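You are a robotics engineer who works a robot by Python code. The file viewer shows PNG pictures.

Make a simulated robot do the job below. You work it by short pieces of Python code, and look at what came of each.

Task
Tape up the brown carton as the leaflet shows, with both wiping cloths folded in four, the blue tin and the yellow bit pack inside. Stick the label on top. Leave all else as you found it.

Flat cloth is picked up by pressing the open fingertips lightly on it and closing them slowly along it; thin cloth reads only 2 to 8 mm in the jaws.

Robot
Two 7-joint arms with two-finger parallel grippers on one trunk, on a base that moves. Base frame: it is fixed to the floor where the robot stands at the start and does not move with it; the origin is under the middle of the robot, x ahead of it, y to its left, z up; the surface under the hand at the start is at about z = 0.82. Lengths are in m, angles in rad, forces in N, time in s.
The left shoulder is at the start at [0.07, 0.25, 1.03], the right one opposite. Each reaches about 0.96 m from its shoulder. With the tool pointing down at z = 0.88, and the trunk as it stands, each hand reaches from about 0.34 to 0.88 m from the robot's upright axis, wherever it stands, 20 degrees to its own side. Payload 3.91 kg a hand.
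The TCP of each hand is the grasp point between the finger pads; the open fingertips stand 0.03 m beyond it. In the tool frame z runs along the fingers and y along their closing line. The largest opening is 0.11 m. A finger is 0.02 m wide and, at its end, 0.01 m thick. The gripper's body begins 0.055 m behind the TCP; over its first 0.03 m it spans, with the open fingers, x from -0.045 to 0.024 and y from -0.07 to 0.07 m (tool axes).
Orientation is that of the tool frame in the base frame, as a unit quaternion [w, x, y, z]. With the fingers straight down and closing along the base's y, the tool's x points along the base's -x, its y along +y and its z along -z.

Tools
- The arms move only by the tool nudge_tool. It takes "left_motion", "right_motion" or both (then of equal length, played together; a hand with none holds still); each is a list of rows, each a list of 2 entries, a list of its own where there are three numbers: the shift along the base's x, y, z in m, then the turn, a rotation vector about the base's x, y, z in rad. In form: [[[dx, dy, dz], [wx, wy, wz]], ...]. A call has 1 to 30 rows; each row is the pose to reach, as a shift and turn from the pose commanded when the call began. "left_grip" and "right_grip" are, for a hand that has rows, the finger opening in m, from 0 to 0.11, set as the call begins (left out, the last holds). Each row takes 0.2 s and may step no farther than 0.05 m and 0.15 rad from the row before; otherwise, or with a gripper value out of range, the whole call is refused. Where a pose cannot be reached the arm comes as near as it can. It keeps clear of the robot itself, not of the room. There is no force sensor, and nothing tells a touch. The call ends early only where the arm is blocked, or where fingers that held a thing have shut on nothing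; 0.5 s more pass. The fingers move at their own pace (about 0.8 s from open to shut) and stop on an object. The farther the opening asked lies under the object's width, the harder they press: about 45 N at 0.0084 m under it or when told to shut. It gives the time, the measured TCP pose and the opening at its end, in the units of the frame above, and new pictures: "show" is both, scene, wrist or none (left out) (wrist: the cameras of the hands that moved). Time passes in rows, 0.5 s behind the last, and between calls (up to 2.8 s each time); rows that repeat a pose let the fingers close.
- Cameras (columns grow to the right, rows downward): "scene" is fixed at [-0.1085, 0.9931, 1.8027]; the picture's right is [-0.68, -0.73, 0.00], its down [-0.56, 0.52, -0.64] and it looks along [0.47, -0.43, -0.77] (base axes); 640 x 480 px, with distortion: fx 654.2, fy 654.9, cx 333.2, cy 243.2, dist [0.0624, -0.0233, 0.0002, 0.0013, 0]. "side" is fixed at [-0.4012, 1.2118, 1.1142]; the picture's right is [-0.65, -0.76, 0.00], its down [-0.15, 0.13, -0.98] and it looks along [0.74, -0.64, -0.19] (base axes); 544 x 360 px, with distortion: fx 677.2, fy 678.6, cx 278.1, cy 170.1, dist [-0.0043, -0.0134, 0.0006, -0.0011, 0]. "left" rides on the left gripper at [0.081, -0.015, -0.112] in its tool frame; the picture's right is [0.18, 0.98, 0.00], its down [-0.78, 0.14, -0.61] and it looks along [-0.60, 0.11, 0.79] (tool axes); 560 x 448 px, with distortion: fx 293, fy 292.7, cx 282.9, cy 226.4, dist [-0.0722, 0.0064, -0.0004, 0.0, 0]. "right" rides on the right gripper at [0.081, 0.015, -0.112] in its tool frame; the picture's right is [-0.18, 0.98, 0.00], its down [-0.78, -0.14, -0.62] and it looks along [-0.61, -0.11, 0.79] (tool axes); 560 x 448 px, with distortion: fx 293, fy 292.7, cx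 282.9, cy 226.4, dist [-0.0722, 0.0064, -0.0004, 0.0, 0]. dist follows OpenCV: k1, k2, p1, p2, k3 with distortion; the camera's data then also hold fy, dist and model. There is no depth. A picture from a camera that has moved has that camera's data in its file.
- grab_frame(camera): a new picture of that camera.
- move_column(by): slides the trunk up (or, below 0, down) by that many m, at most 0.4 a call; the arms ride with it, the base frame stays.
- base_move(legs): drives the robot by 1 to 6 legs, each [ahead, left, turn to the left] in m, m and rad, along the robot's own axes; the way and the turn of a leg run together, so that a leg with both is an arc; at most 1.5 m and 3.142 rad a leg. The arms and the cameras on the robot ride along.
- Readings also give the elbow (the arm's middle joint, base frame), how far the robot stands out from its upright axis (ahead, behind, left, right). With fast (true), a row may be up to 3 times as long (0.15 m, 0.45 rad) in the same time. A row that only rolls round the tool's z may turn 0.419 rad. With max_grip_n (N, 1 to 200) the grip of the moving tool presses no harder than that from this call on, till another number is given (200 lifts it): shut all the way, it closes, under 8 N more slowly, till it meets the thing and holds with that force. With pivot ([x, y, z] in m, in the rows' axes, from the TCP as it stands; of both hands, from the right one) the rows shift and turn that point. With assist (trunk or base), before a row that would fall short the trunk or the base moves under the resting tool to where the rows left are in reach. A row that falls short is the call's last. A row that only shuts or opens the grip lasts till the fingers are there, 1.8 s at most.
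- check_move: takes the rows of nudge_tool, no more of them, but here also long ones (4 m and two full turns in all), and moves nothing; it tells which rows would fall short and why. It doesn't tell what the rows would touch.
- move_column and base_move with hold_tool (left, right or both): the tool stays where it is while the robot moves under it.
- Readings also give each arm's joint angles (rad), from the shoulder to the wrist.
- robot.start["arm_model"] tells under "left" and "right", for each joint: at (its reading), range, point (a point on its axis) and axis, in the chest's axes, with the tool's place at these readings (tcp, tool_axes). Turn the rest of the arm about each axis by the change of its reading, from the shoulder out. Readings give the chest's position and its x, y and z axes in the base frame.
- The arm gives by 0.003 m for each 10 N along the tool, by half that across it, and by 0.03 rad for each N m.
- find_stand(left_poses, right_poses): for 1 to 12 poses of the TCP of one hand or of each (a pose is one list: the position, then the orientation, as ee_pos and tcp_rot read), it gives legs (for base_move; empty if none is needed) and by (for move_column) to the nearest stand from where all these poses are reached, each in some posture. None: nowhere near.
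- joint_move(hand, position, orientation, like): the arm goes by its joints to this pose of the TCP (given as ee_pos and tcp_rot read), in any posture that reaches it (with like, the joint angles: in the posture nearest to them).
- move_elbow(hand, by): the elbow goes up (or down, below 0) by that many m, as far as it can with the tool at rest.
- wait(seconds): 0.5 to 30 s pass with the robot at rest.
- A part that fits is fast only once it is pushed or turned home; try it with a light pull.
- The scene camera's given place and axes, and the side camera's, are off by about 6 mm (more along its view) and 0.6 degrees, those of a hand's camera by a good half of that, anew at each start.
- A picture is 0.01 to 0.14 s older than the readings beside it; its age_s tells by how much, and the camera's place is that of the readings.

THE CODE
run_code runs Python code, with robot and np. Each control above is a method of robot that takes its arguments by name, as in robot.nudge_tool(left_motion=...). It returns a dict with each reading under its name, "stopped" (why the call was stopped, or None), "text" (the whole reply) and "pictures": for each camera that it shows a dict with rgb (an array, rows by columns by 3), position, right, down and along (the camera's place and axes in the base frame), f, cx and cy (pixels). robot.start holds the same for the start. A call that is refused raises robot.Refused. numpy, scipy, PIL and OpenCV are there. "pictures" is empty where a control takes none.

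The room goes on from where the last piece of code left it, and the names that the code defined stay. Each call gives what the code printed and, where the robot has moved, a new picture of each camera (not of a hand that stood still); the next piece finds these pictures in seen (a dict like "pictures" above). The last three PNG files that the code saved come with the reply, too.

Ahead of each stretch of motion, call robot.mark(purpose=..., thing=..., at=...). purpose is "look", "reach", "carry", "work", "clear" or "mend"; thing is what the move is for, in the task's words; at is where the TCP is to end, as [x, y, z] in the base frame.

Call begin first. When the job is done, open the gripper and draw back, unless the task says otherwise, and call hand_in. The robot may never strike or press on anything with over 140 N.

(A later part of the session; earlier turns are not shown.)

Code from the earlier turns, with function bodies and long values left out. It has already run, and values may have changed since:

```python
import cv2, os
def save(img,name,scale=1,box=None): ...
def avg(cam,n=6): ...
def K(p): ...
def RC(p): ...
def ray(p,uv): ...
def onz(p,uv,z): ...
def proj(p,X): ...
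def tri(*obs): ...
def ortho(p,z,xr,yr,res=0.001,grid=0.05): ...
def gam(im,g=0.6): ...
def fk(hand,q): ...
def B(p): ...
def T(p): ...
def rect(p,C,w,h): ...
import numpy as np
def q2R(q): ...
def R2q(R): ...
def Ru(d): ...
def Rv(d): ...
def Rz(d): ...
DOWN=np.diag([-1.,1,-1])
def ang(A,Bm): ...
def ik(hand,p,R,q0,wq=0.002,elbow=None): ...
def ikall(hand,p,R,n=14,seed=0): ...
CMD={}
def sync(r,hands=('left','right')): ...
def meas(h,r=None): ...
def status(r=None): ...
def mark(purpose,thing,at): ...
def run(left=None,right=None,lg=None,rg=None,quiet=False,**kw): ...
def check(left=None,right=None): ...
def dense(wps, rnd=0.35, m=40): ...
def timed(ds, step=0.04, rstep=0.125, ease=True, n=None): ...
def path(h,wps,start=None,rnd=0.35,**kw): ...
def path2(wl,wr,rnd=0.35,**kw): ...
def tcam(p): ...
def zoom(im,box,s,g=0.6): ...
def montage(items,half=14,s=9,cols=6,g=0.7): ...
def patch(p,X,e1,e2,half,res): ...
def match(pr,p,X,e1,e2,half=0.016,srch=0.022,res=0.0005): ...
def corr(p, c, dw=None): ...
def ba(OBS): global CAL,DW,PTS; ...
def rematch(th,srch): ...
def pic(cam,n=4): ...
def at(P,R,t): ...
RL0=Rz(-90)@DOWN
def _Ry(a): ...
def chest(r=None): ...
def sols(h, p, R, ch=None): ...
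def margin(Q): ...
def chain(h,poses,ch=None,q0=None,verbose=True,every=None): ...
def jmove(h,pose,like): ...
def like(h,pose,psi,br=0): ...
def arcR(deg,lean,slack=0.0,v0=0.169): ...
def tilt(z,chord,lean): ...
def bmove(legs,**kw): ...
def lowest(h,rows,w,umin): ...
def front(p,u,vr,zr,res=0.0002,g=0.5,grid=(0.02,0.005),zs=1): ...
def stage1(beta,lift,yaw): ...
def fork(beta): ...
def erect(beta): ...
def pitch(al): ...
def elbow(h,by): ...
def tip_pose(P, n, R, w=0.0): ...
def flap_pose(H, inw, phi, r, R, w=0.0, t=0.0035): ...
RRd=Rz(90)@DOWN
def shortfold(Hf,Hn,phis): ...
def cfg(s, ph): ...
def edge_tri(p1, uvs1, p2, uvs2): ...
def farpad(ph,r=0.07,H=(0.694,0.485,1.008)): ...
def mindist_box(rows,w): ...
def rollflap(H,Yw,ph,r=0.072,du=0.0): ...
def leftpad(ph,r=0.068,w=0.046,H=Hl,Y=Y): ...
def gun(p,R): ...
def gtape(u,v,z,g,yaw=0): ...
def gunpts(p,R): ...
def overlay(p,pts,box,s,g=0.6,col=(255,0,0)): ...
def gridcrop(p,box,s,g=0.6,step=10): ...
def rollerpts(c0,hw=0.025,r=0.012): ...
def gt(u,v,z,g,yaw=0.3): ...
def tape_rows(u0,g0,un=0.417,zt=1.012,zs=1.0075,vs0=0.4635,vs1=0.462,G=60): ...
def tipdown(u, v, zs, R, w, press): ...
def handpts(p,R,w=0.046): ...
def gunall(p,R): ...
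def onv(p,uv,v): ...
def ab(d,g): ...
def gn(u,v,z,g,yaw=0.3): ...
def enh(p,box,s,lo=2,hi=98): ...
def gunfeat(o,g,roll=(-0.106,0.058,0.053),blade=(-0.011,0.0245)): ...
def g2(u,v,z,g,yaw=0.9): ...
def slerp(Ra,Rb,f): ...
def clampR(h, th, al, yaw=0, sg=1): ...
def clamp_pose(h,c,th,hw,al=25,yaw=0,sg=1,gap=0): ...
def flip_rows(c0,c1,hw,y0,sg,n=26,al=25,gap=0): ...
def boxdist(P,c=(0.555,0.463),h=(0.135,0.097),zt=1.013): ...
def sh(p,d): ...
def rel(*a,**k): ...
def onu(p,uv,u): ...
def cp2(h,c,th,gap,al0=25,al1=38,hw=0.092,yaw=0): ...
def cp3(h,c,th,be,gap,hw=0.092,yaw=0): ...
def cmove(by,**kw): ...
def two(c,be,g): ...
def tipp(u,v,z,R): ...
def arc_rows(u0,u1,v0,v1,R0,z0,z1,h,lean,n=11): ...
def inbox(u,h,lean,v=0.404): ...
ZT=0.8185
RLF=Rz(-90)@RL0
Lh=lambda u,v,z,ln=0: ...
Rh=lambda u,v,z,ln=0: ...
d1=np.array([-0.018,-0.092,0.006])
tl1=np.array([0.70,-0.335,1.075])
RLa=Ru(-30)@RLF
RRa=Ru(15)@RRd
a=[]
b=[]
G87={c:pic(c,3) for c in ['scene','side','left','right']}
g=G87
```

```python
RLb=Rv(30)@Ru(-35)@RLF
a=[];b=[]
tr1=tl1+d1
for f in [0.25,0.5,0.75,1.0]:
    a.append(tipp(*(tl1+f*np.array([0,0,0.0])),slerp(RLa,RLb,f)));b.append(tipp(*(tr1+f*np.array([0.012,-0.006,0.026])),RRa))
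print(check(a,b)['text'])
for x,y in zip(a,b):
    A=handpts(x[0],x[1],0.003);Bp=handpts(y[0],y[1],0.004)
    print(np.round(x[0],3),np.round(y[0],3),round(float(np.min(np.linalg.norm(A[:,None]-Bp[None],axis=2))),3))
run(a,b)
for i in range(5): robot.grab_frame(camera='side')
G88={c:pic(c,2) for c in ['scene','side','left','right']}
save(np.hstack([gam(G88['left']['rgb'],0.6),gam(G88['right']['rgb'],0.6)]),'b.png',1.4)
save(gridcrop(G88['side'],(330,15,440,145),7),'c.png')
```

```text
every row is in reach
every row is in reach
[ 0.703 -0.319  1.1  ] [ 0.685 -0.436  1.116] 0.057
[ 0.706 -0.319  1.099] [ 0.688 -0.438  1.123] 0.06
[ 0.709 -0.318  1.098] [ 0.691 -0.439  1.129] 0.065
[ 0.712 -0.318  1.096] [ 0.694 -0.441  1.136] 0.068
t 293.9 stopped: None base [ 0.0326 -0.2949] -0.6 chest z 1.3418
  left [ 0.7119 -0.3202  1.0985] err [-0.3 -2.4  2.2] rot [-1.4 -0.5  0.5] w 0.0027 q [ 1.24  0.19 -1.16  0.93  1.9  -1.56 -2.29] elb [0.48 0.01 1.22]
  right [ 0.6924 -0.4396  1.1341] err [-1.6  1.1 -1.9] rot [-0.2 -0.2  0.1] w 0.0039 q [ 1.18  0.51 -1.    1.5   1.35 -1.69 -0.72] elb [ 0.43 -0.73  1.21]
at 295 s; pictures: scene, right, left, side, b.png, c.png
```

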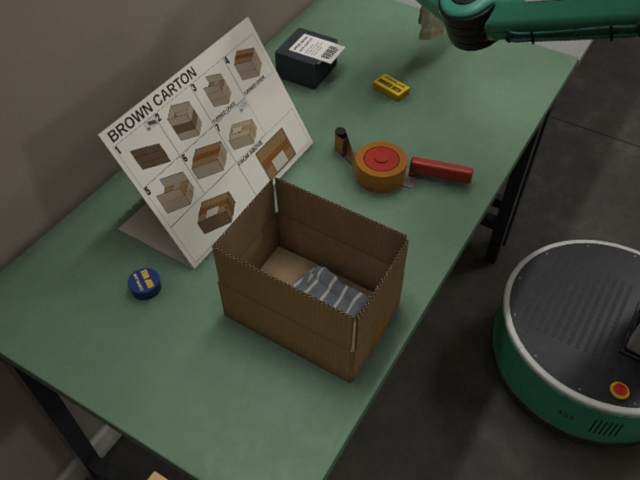

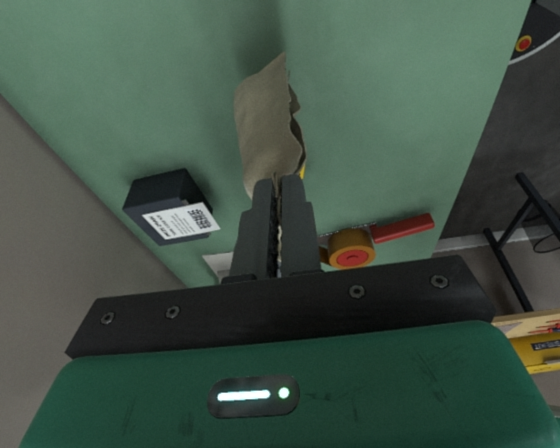

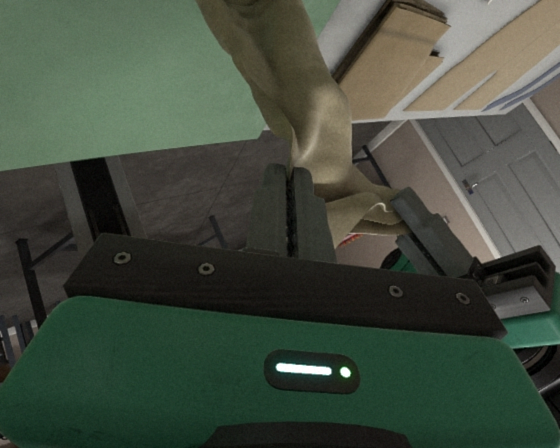

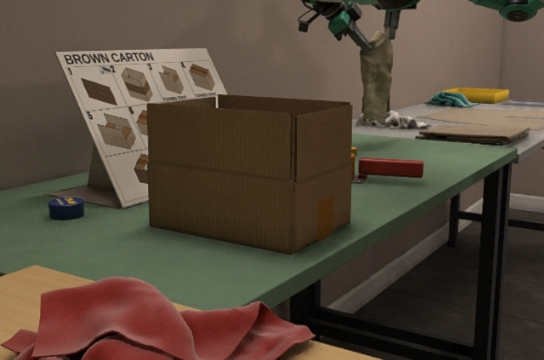

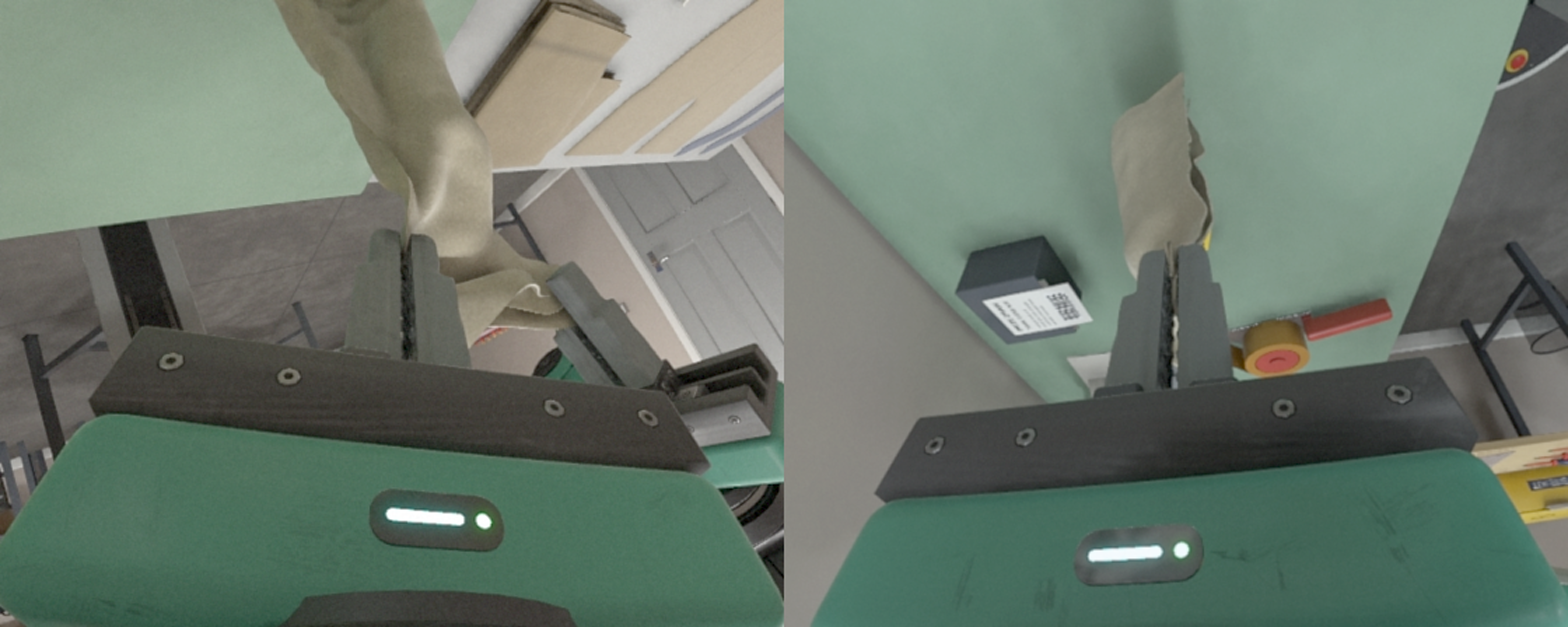

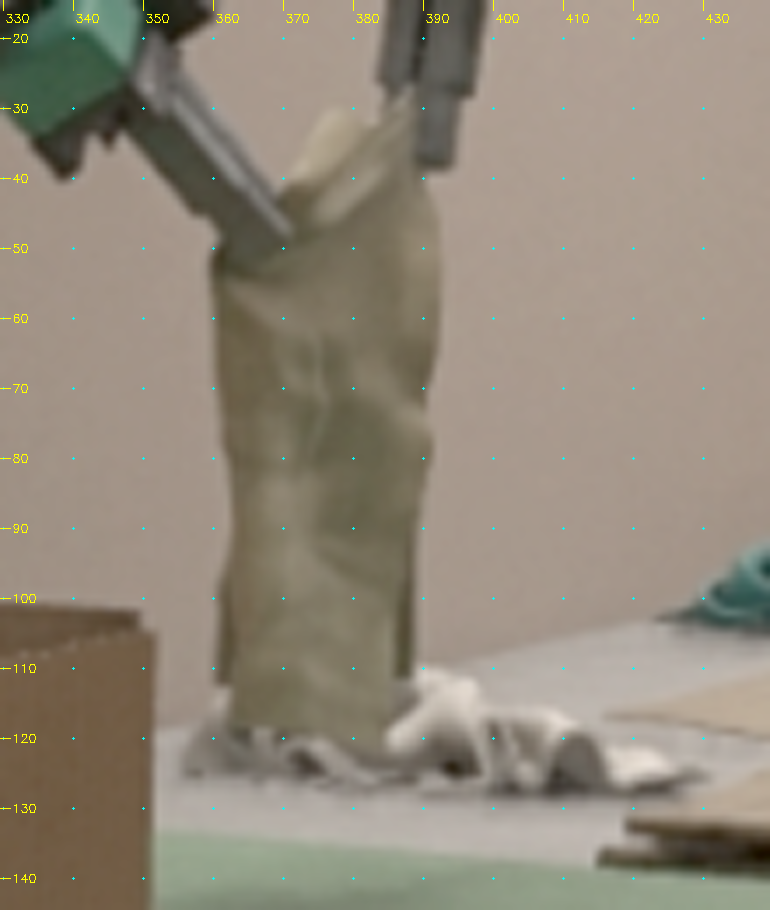

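```python
seq=[(0.705,0.232,0),(0.708,0.205,0),(0.700,0.186,0.05),(0.680,0.170,0.15),(0.655,0.153,0.27),(0.625,0.131,0.4),(0.593,0.106,0.52),(0.560,0.080,0.65),(0.527,0.055,0.78),(0.498,0.034,0.9),(0.476,0.020,1.0)]
a=[];b=[]
for u,h,f in seq:
    tl=np.array([u,-0.337,ZT+h+0.001]);an=np.radians(10+80*f)
    d=np.array([-0.032*np.sin(an),-0.094,0.032*np.cos(an)-0.003*f])
    a.append(tipp(*tl,Rv(30*(1-f))@Ru(-35+5*f)@RLF));b.append(tipp(*(tl+d),Rv(-25*f)@RRa))
print(check(a,b)['text'])
for x,y in zip(a,b):
    A=handpts(x[0],x[1],0.003);Bp=handpts(y[0],y[1],0.004)
    print(np.round(x[0],3),np.round(y[0],3),round(float(np.min(np.linalg.norm(A[:,None]-Bp[None],axis=2))),3),round(A[:,2].min(),3),round(Bp[:,2].min(),3))
mark('mend','beige wiping cloth',a[-1][0])
run(a,b)
G89={c:pic(c,2) for c in ['scene','side','left','right']}
save(np.hstack([gam(G89['left']['rgb'],0.6),gam(G89['right']['rgb'],0.6)]),'b.png',1.4)
save(gridcrop(G89['side'],(365,75,505,185),7),'c.png')
```

```text
every row is in reach
every row is in reach
[ 0.717 -0.32   1.073] [ 0.699 -0.439  1.112] 0.064 1.04 1.08
[ 0.72  -0.32   1.046] [ 0.702 -0.439  1.085] 0.064 1.013 1.053
[ 0.712 -0.32   1.027] [ 0.692 -0.439  1.065] 0.064 0.994 1.034
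[ 0.691 -0.32   1.012] [ 0.666 -0.439  1.048] 0.063 0.978 1.015
[ 0.664 -0.32   0.996] [ 0.635 -0.439  1.028] 0.062 0.962 0.995
[ 0.633 -0.321  0.974] [ 0.599 -0.439  1.002] 0.06 0.94 0.968
[ 0.599 -0.321  0.95 ] [ 0.561 -0.439  0.972] 0.059 0.916 0.938
[ 0.565 -0.321  0.925] [ 0.524 -0.439  0.94 ] 0.059 0.891 0.906
[ 0.53  -0.322  0.9  ] [ 0.487 -0.439  0.909] 0.057 0.866 0.875
[ 0.499 -0.322  0.879] [ 0.455 -0.439  0.882] 0.056 0.846 0.848
[ 0.476 -0.322  0.865] [ 0.432 -0.439  0.863] 0.056 0.833 0.828
t 297.6 stopped: None base [ 0.0326 -0.2949] -0.6 chest z 1.3409
  left [ 0.4742 -0.3229  0.8673] err [-1.8 -0.9  1.8] rot [-1.4 -0.3 -0.1] w 0.0024 q [ 0.82  0.51 -1.5   1.79  1.02 -0.9  -1.88] elb [0.37 0.13 1.1 ]
  right [ 0.4313 -0.4386  0.8635] err [-0.4  0.2  0.7] rot [-0.3 -0.2 -0.1] w 0.0039 q [ 0.43  0.82 -1.27  2.14  0.29 -1.09 -0.3 ] elb [ 0.22 -0.83  1.08]
at 298 s; pictures: scene, right, left, side, b.png, c.png
```

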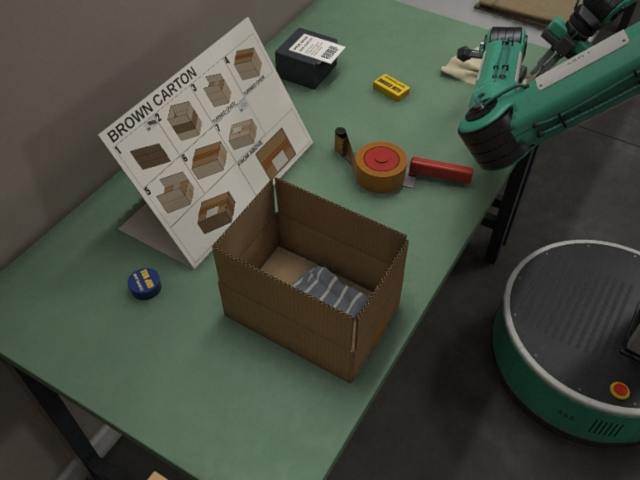

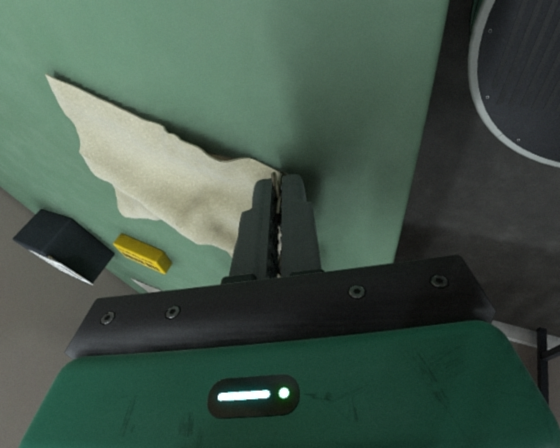

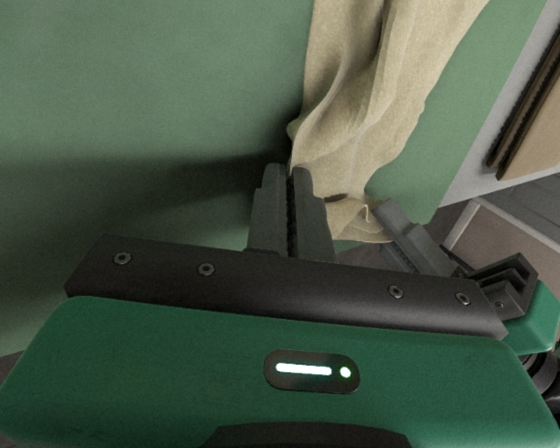

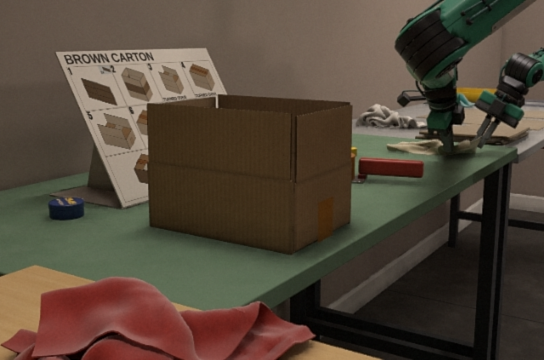

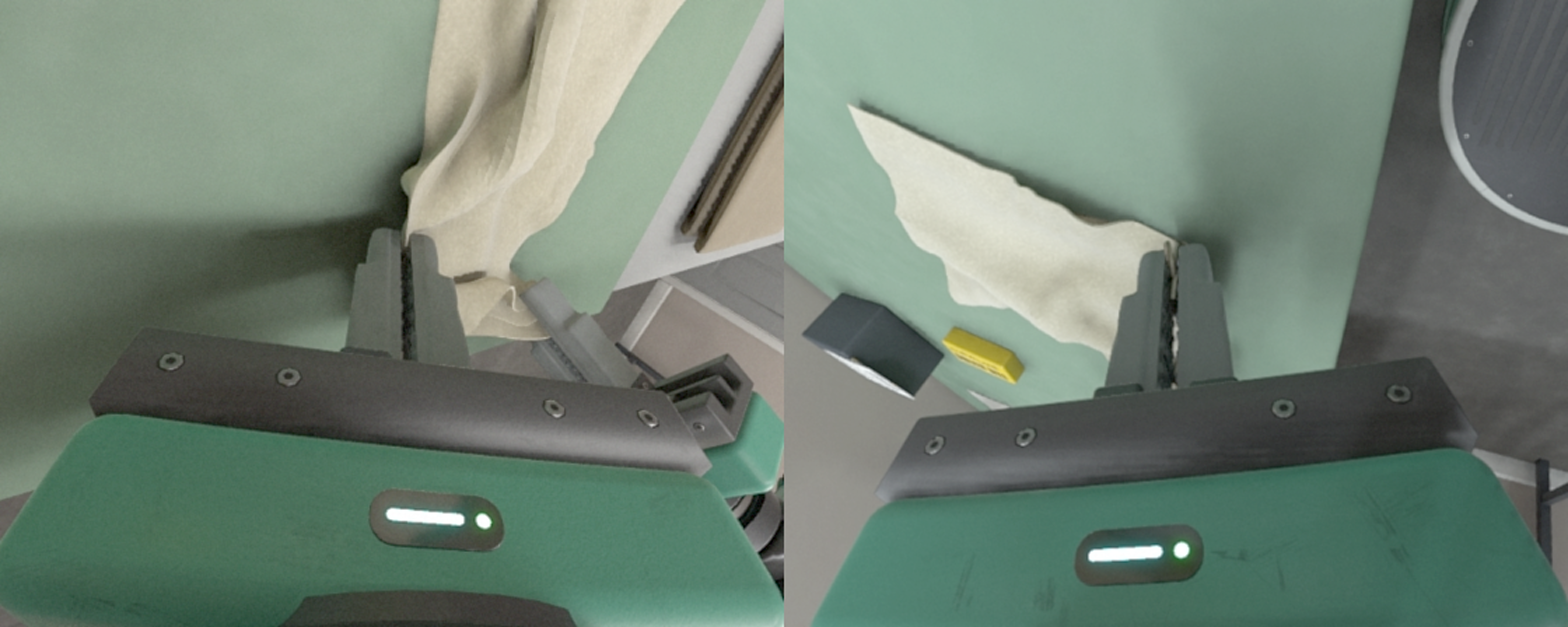

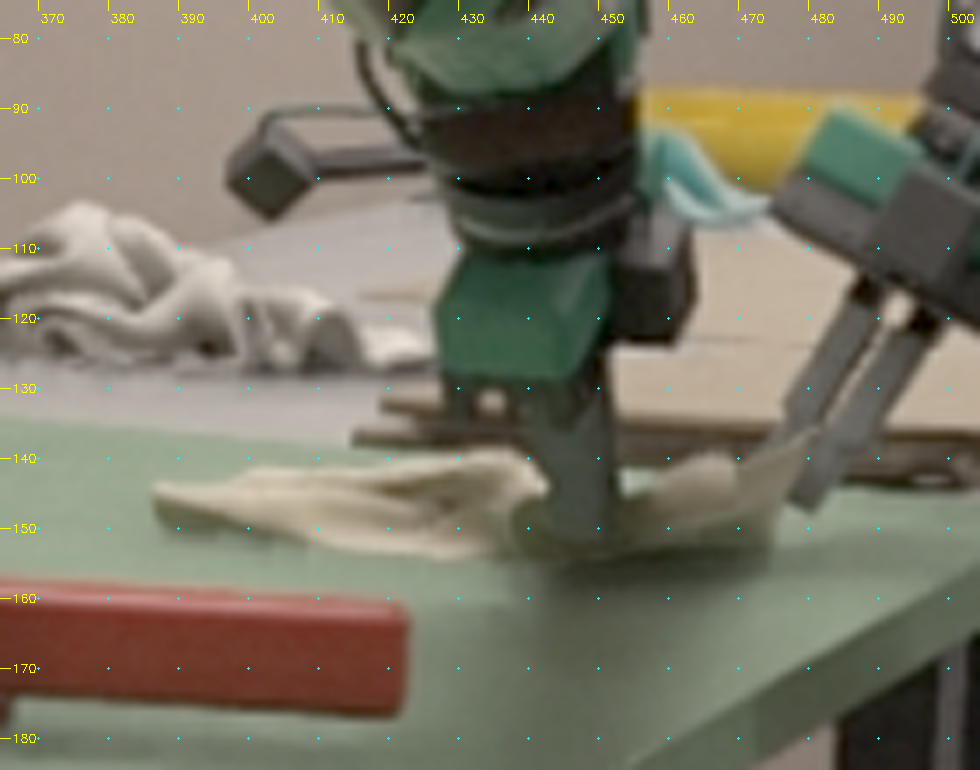

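```python
L0=CMD['left'];R0=CMD['right']
zl=L0[1][:,2];zr=R0[1][:,2]
l1=(L0[0]-0.004*zl+[0,0,0.002],L0[1]);r1=(R0[0]-0.004*zr+[0,0,0.002],R0[1])
l2=(L0[0]-0.03*zl+[0,0,0.006],L0[1]);r2=(R0[0]-0.03*zr+[0,0,0.006],R0[1])
wl=[(L0[0]+np.array([0.01,0.02,0.08]),Ru(-22)@Rz(-70)@RL0),(np.array([0.545,-0.37,0.975]),RL0)]
wr=[(R0[0]+np.array([-0.01,-0.04,0.08]),Rv(-18)@Ru(10)@RRd),(np.array([0.53,-0.56,1.0]),RRd)]
a,b=path2([l2]+wl,[r2]+wr)
a=[l1,l1]+a;b=[r1,r1]+b
print(len(a),check(a,b)['text'])
for x,y in zip(a,b):
    A=handpts(x[0],x[1],0.025);Bp=handpts(y[0],y[1],0.025)
    print(np.round(x[0],3),np.round(y[0],3),round(float(np.min(np.linalg.norm(A[:,None]-Bp[None],axis=2))),3),round(A[:,2].min(),3),round(Bp[:,2].min(),3))
```

```text
every row is in reach
18 every row is in reach
[ 0.476 -0.32   0.871] [ 0.43  -0.44   0.868] 0.058 0.833 0.829
[ 0.476 -0.32   0.871] [ 0.43  -0.44   0.868] 0.058 0.833 0.829
[ 0.476 -0.313  0.884] [ 0.429 -0.441  0.871] 0.066 0.846 0.832
[ 0.478 -0.306  0.907] [ 0.423 -0.444  0.885] 0.074 0.868 0.846
[ 0.481 -0.304  0.922] [ 0.42  -0.45   0.899] 0.073 0.883 0.861
[ 0.485 -0.304  0.936] [ 0.42  -0.458  0.913] 0.075 0.898 0.874
[ 0.489 -0.307  0.945] [ 0.421 -0.467  0.926] 0.074 0.907 0.888
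[ 0.494 -0.311  0.949] [ 0.424 -0.477  0.938] 0.073 0.912 0.901
[ 0.499 -0.317  0.952] [ 0.432 -0.486  0.948] 0.073 0.915 0.911
[ 0.505 -0.323  0.955] [ 0.443 -0.495  0.954] 0.072 0.919 0.918
[ 0.51  -0.33   0.957] [ 0.455 -0.504  0.96 ] 0.073 0.922 0.925
[ 0.515 -0.336  0.96 ] [ 0.467 -0.512  0.966] 0.075 0.926 0.932
[ 0.521 -0.342  0.963] [ 0.478 -0.521  0.973] 0.078 0.929 0.939
[ 0.526 -0.348  0.966] [ 0.49  -0.53   0.979] 0.082 0.933 0.946
[ 0.532 -0.355  0.968] [ 0.501 -0.539  0.985] 0.087 0.936 0.953
[ 0.537 -0.361  0.971] [ 0.513 -0.547  0.991] 0.093 0.94 0.96
[ 0.543 -0.367  0.974] [ 0.525 -0.556  0.997] 0.097 0.943 0.967
[ 0.545 -0.37   0.975] [ 0.53 -0.56  1.  ] 0.096 0.945 0.97
at 298 s; pictures: scene, side
```

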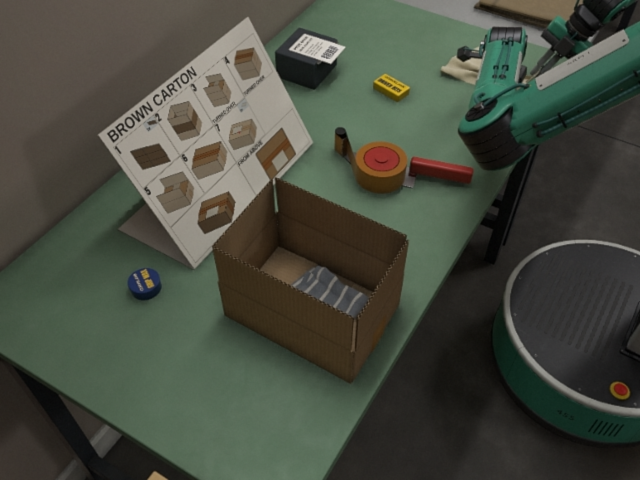

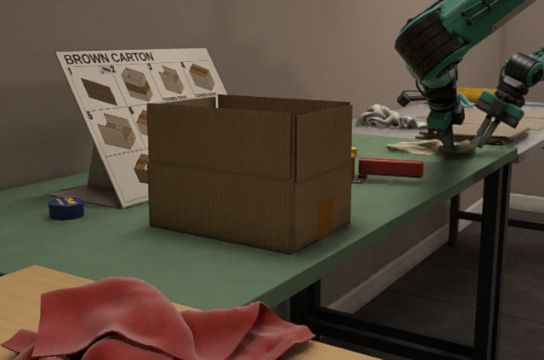

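```python
mark('clear','beige wiping cloth',a[-1][0])
run(a,b,lg=0.025,rg=0.025)
G90={c:pic(c,3) for c in ['scene','side','left','right']}
save(np.hstack([gam(G90['left']['rgb'],0.7),gam(G90['right']['rgb'],0.7)]),'b.png',1.4)
save(gridcrop(G90['side'],(365,75,505,185),7),'c.png')
save(np.hstack([gam(ortho(G90[c],0.824,(0.38,0.72),(-0.52,-0.26),0.0005),0.7) for c in ['left','right','scene']]),'a.png')
```

```text
t 302.0 stopped: None base [ 0.0326 -0.2949] -0.6 chest z 1.3407
  left [ 0.5438 -0.3697  0.9757] err [-1.2  0.3  0.7] rot [ 0.7 -0.3 -0.1] w 0.0246 q [ 0.96  0.13 -1.28  1.58  0.94 -1.75 -0.25] elb [ 0.43 -0.02  1.12]
  right [ 0.528  -0.5618  1.0004] err [-2.  -1.8  0.4] rot [-0.  -0.2  0.4] w 0.0249 q [ 0.85  0.9  -1.09  2.    1.13 -1.64 -0.62] elb [ 0.3  -0.85  1.18]
at 302 s; pictures: scene, right, left, side, b.png, c.png, a.png
```

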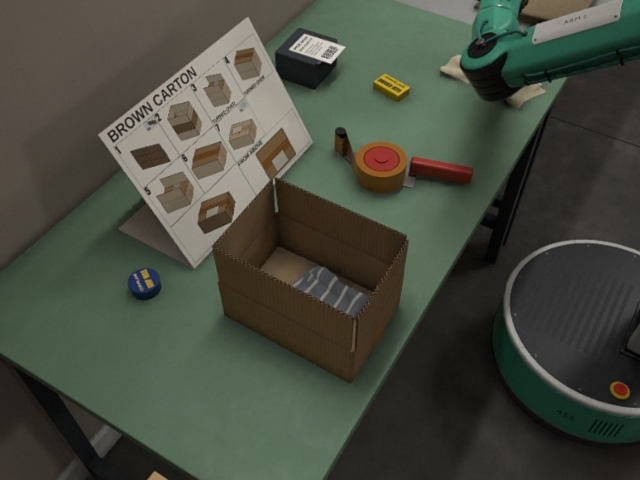

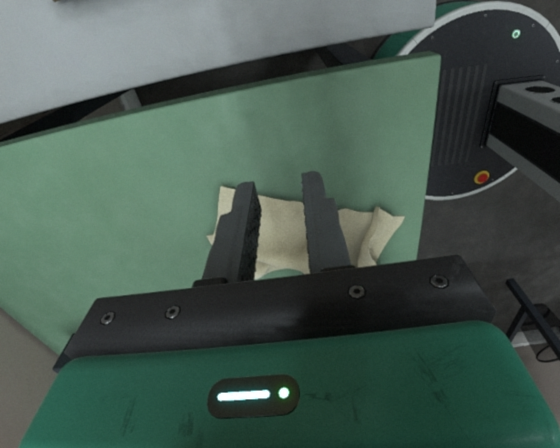

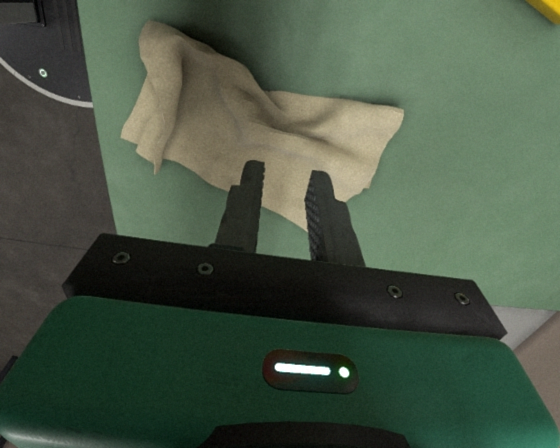

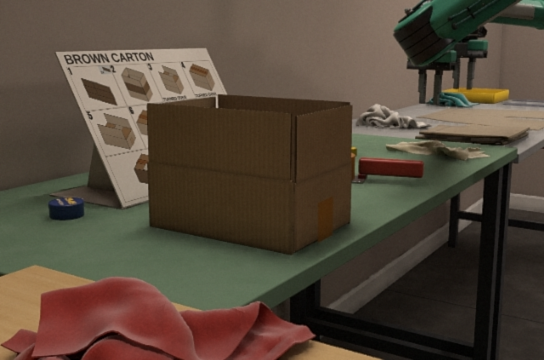

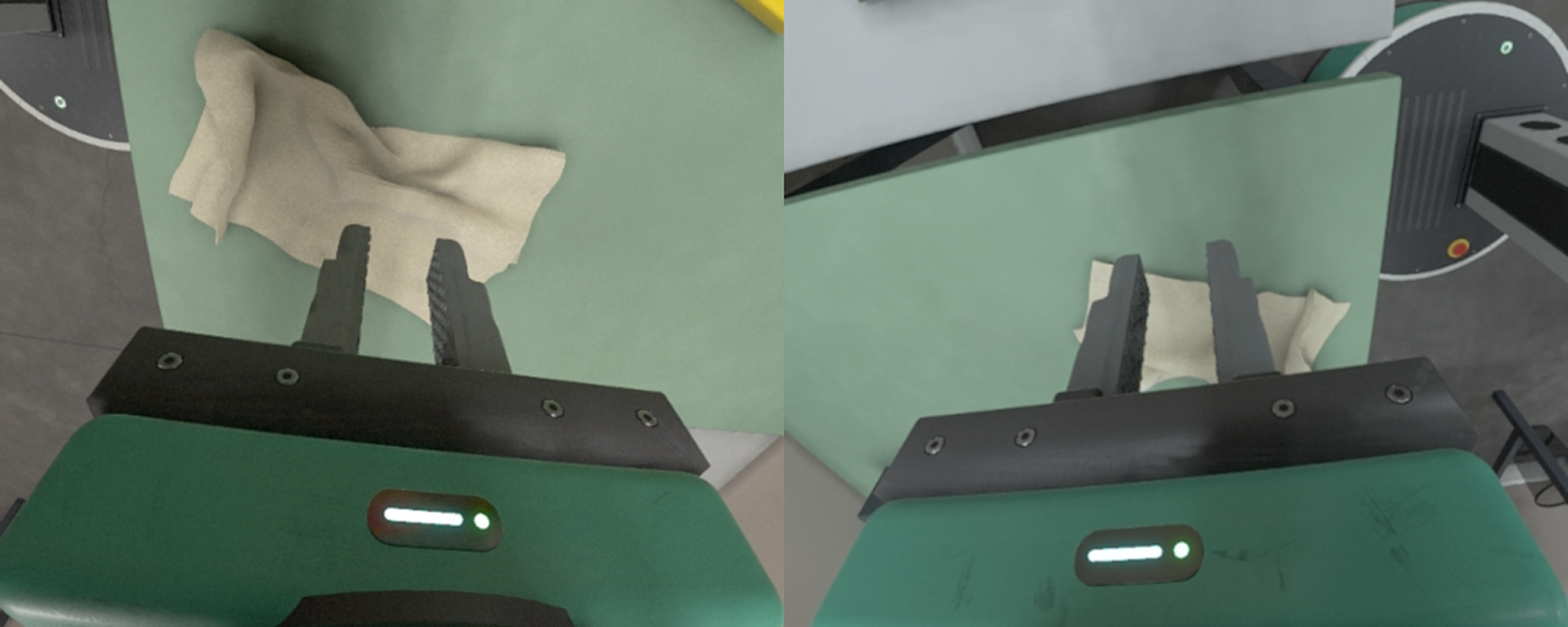

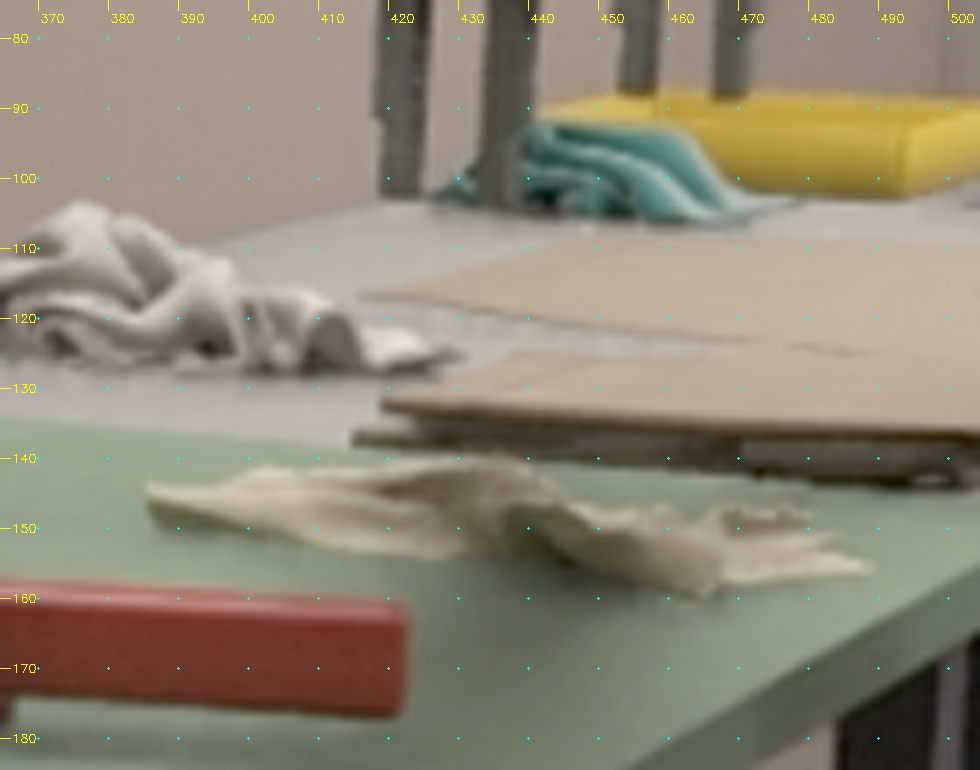

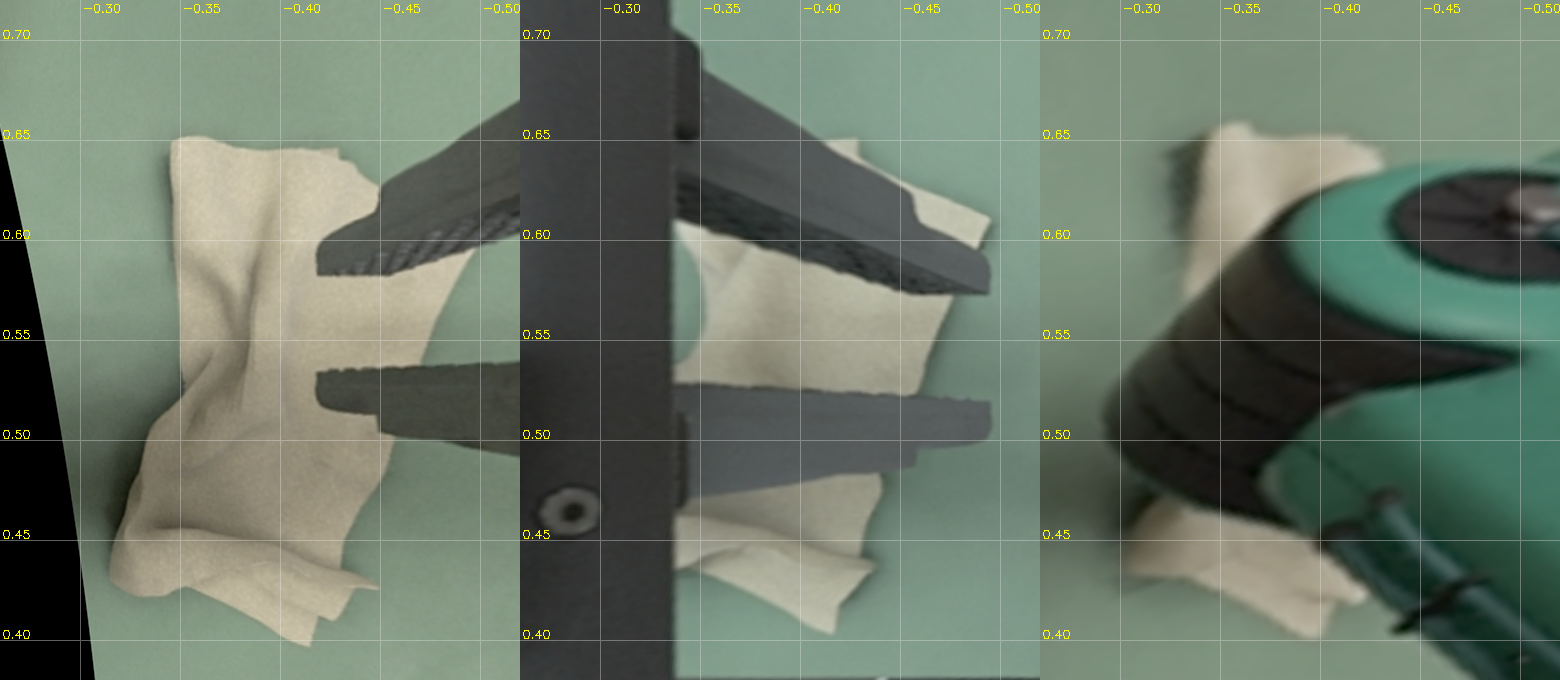

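```python
RLn=Rz(-12)@DOWN;RRf=Rz(82)@RRd
wl=[(np.array([0.485,-0.335,0.955]),Rz(40)@RL0),(np.array([0.448,-0.330,0.905]),RLn)]
wr=[(np.array([0.61,-0.49,0.975]),Rz(42)@RRd),(np.array([0.632,-0.388,0.905]),RRf)]
a,b=path2(wl,wr)
print(len(a),check(a,b)['text'])
for x,y in zip(a,b):
    A=handpts(x[0],x[1],0.05);Bp=handpts(y[0],y[1],0.04)
    print(np.round(x[0],3),np.round(y[0],3),round(float(np.min(np.linalg.norm(A[:,None]-Bp[None],axis=2))),3),round(A[:,2].min(),3),round(Bp[:,2].min(),3))
```

```text
every row is in reach
13 every row is in reach
[ 0.54  -0.367  0.973] [ 0.537 -0.554  0.998] 0.092 0.943 0.968
[ 0.53  -0.361  0.97 ] [ 0.55  -0.542  0.994] 0.088 0.94 0.964
[ 0.52  -0.355  0.967] [ 0.563 -0.531  0.99 ] 0.086 0.937 0.96
[ 0.51  -0.35   0.963] [ 0.576 -0.52   0.986] 0.088 0.933 0.956
[ 0.501 -0.344  0.96 ] [ 0.589 -0.508  0.981] 0.091 0.93 0.951
[ 0.491 -0.339  0.956] [ 0.599 -0.496  0.976] 0.096 0.926 0.946
[ 0.483 -0.336  0.95 ] [ 0.608 -0.482  0.968] 0.098 0.92 0.938
[ 0.476 -0.334  0.943] [ 0.615 -0.465  0.958] 0.097 0.913 0.928
[ 0.47  -0.333  0.935] [ 0.619 -0.448  0.946] 0.094 0.905 0.916
[ 0.464 -0.332  0.926] [ 0.623 -0.431  0.934] 0.092 0.896 0.904
[ 0.457 -0.331  0.917] [ 0.627 -0.413  0.922] 0.092 0.887 0.892
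[ 0.451 -0.33   0.909] [ 0.63  -0.396  0.91 ] 0.095 0.879 0.88
[ 0.448 -0.33   0.905] [ 0.632 -0.388  0.905] 0.096 0.875 0.875
at 302 s; pictures: scene, side
```

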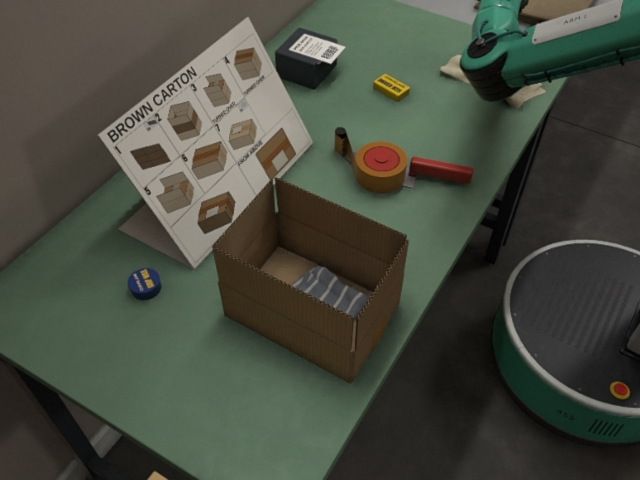

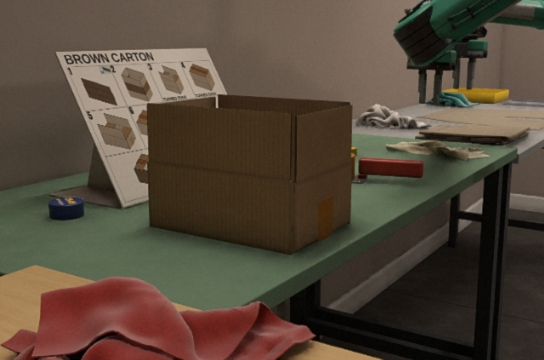

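```python
mark('mend','beige wiping cloth',a[-1][0])
run(a,b,lg=0.05,rg=0.04)
G91={c:pic(c,3) for c in ['scene','side','left','right']}
save(np.hstack([gridcrop(G91['left'],(150,40,410,270),3,g=0.6,step=20),gridcrop(G91['right'],(150,40,410,270),3,g=0.6,step=20)]),'b.png')
save(np.hstack([gam(ortho(G91[c],0.824,(0.38,0.72),(-0.52,-0.26),0.0005),0.7) for c in ['left','right']]),'a.png')
```

```text
t 305.2 stopped: None base [ 0.0326 -0.2949] -0.6 chest z 1.3419
  left [ 0.4464 -0.3296  0.9059] err [-1.6  0.4  0.9] rot [ 0.6  0.4 -0.3] w 0.0504 q [ 0.61  0.21 -1.19  1.81  0.66 -1.83  1.08] elb [0.33 0.01 1.02]
  right [ 0.6303 -0.3895  0.9051] err [-1.7 -1.5  0.1] rot [0.2 0.1 0.3] w 0.0399 q [ 1.01  0.4  -1.38  1.44  1.07 -1.46 -2.  ] elb [ 0.41 -0.69  1.15]
at 305 s; pictures: scene, right, left, side, b.png, a.png
```

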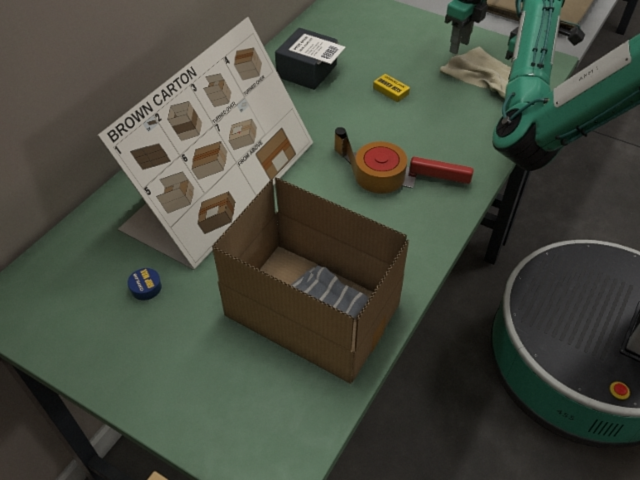

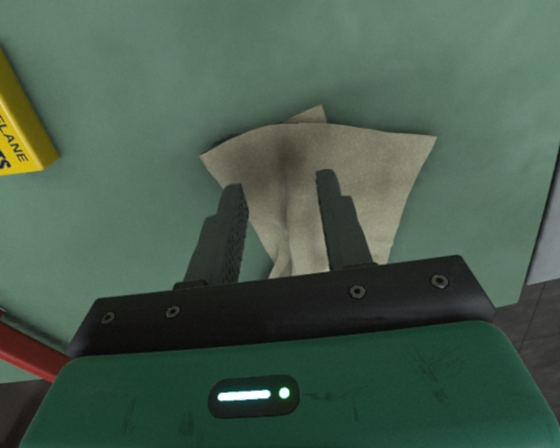

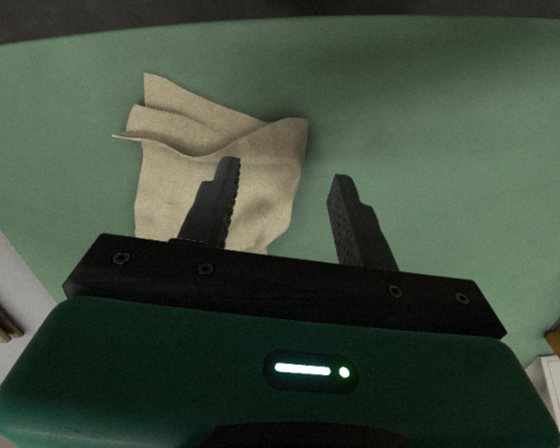

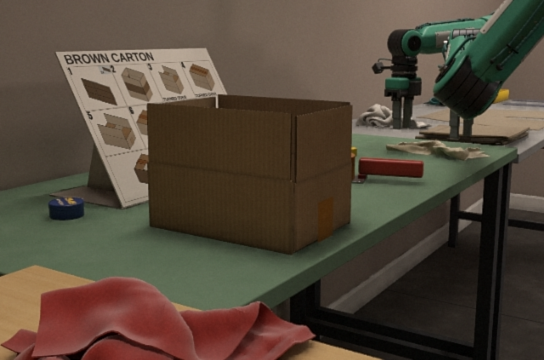

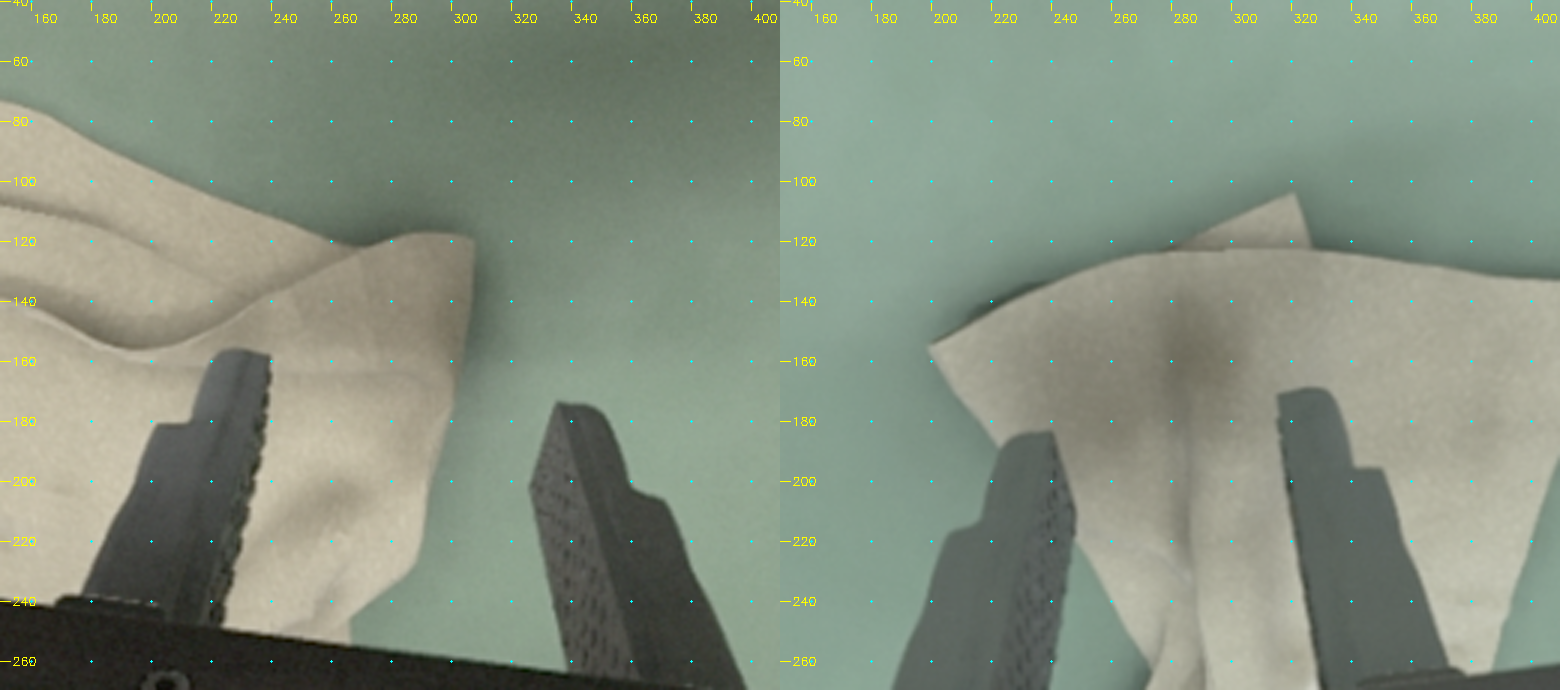

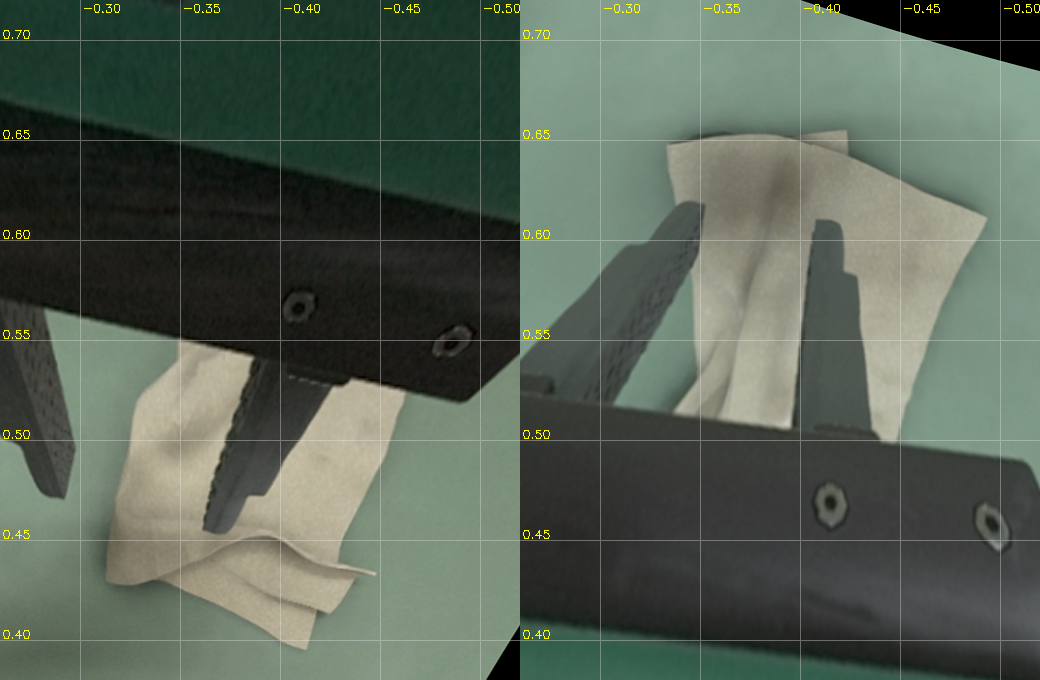

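```python
PL=np.array([0.456,-0.329,0.849]);PR=np.array([0.632,-0.374,0.8512])
RRf=Rz(84)@RRd
mark('mend','beige wiping cloth',PL)
run([(PL+[0,0,0.03],RLn),(PL+[0,0,0.01],RLn),(PL+[0,0,0.003],RLn),(PL,RLn)],[(PR+[0,0,0.03],RRf),(PR+[0,0,0.01],RRf),(PR+[0,0,0.003],RRf),(PR,RRf)],lg=0.05,rg=0.044)
G92={c:pic(c,3) for c in ['left','right']}
save(np.hstack([gridcrop(G92['left'],(130,60,410,270),3,g=0.6,step=20),gridcrop(G92['right'],(150,60,430,270),3,g=0.6,step=20)]),'b.png')
```

```text
t 306.3 stopped: None base [ 0.0325 -0.2949] -0.6 chest z 1.3423
  left [ 0.4546 -0.3287  0.8545] err [-1.4  0.3  5.5] rot [ 0.1  0.3 -0.5] w 0.0504 q [ 0.57  0.21 -1.21  1.7   0.61 -1.7   1.02] elb [0.32 0.02 1.01]
  right [ 0.6299 -0.3746  0.8528] err [-2.1 -0.6  1.6] rot [0.2 0.1 0.3] w 0.0438 q [ 0.96  0.34 -1.41  1.32  1.02 -1.38 -2.06] elb [ 0.41 -0.67  1.13]
at 306 s; pictures: scene, right, left, side, b.png
```

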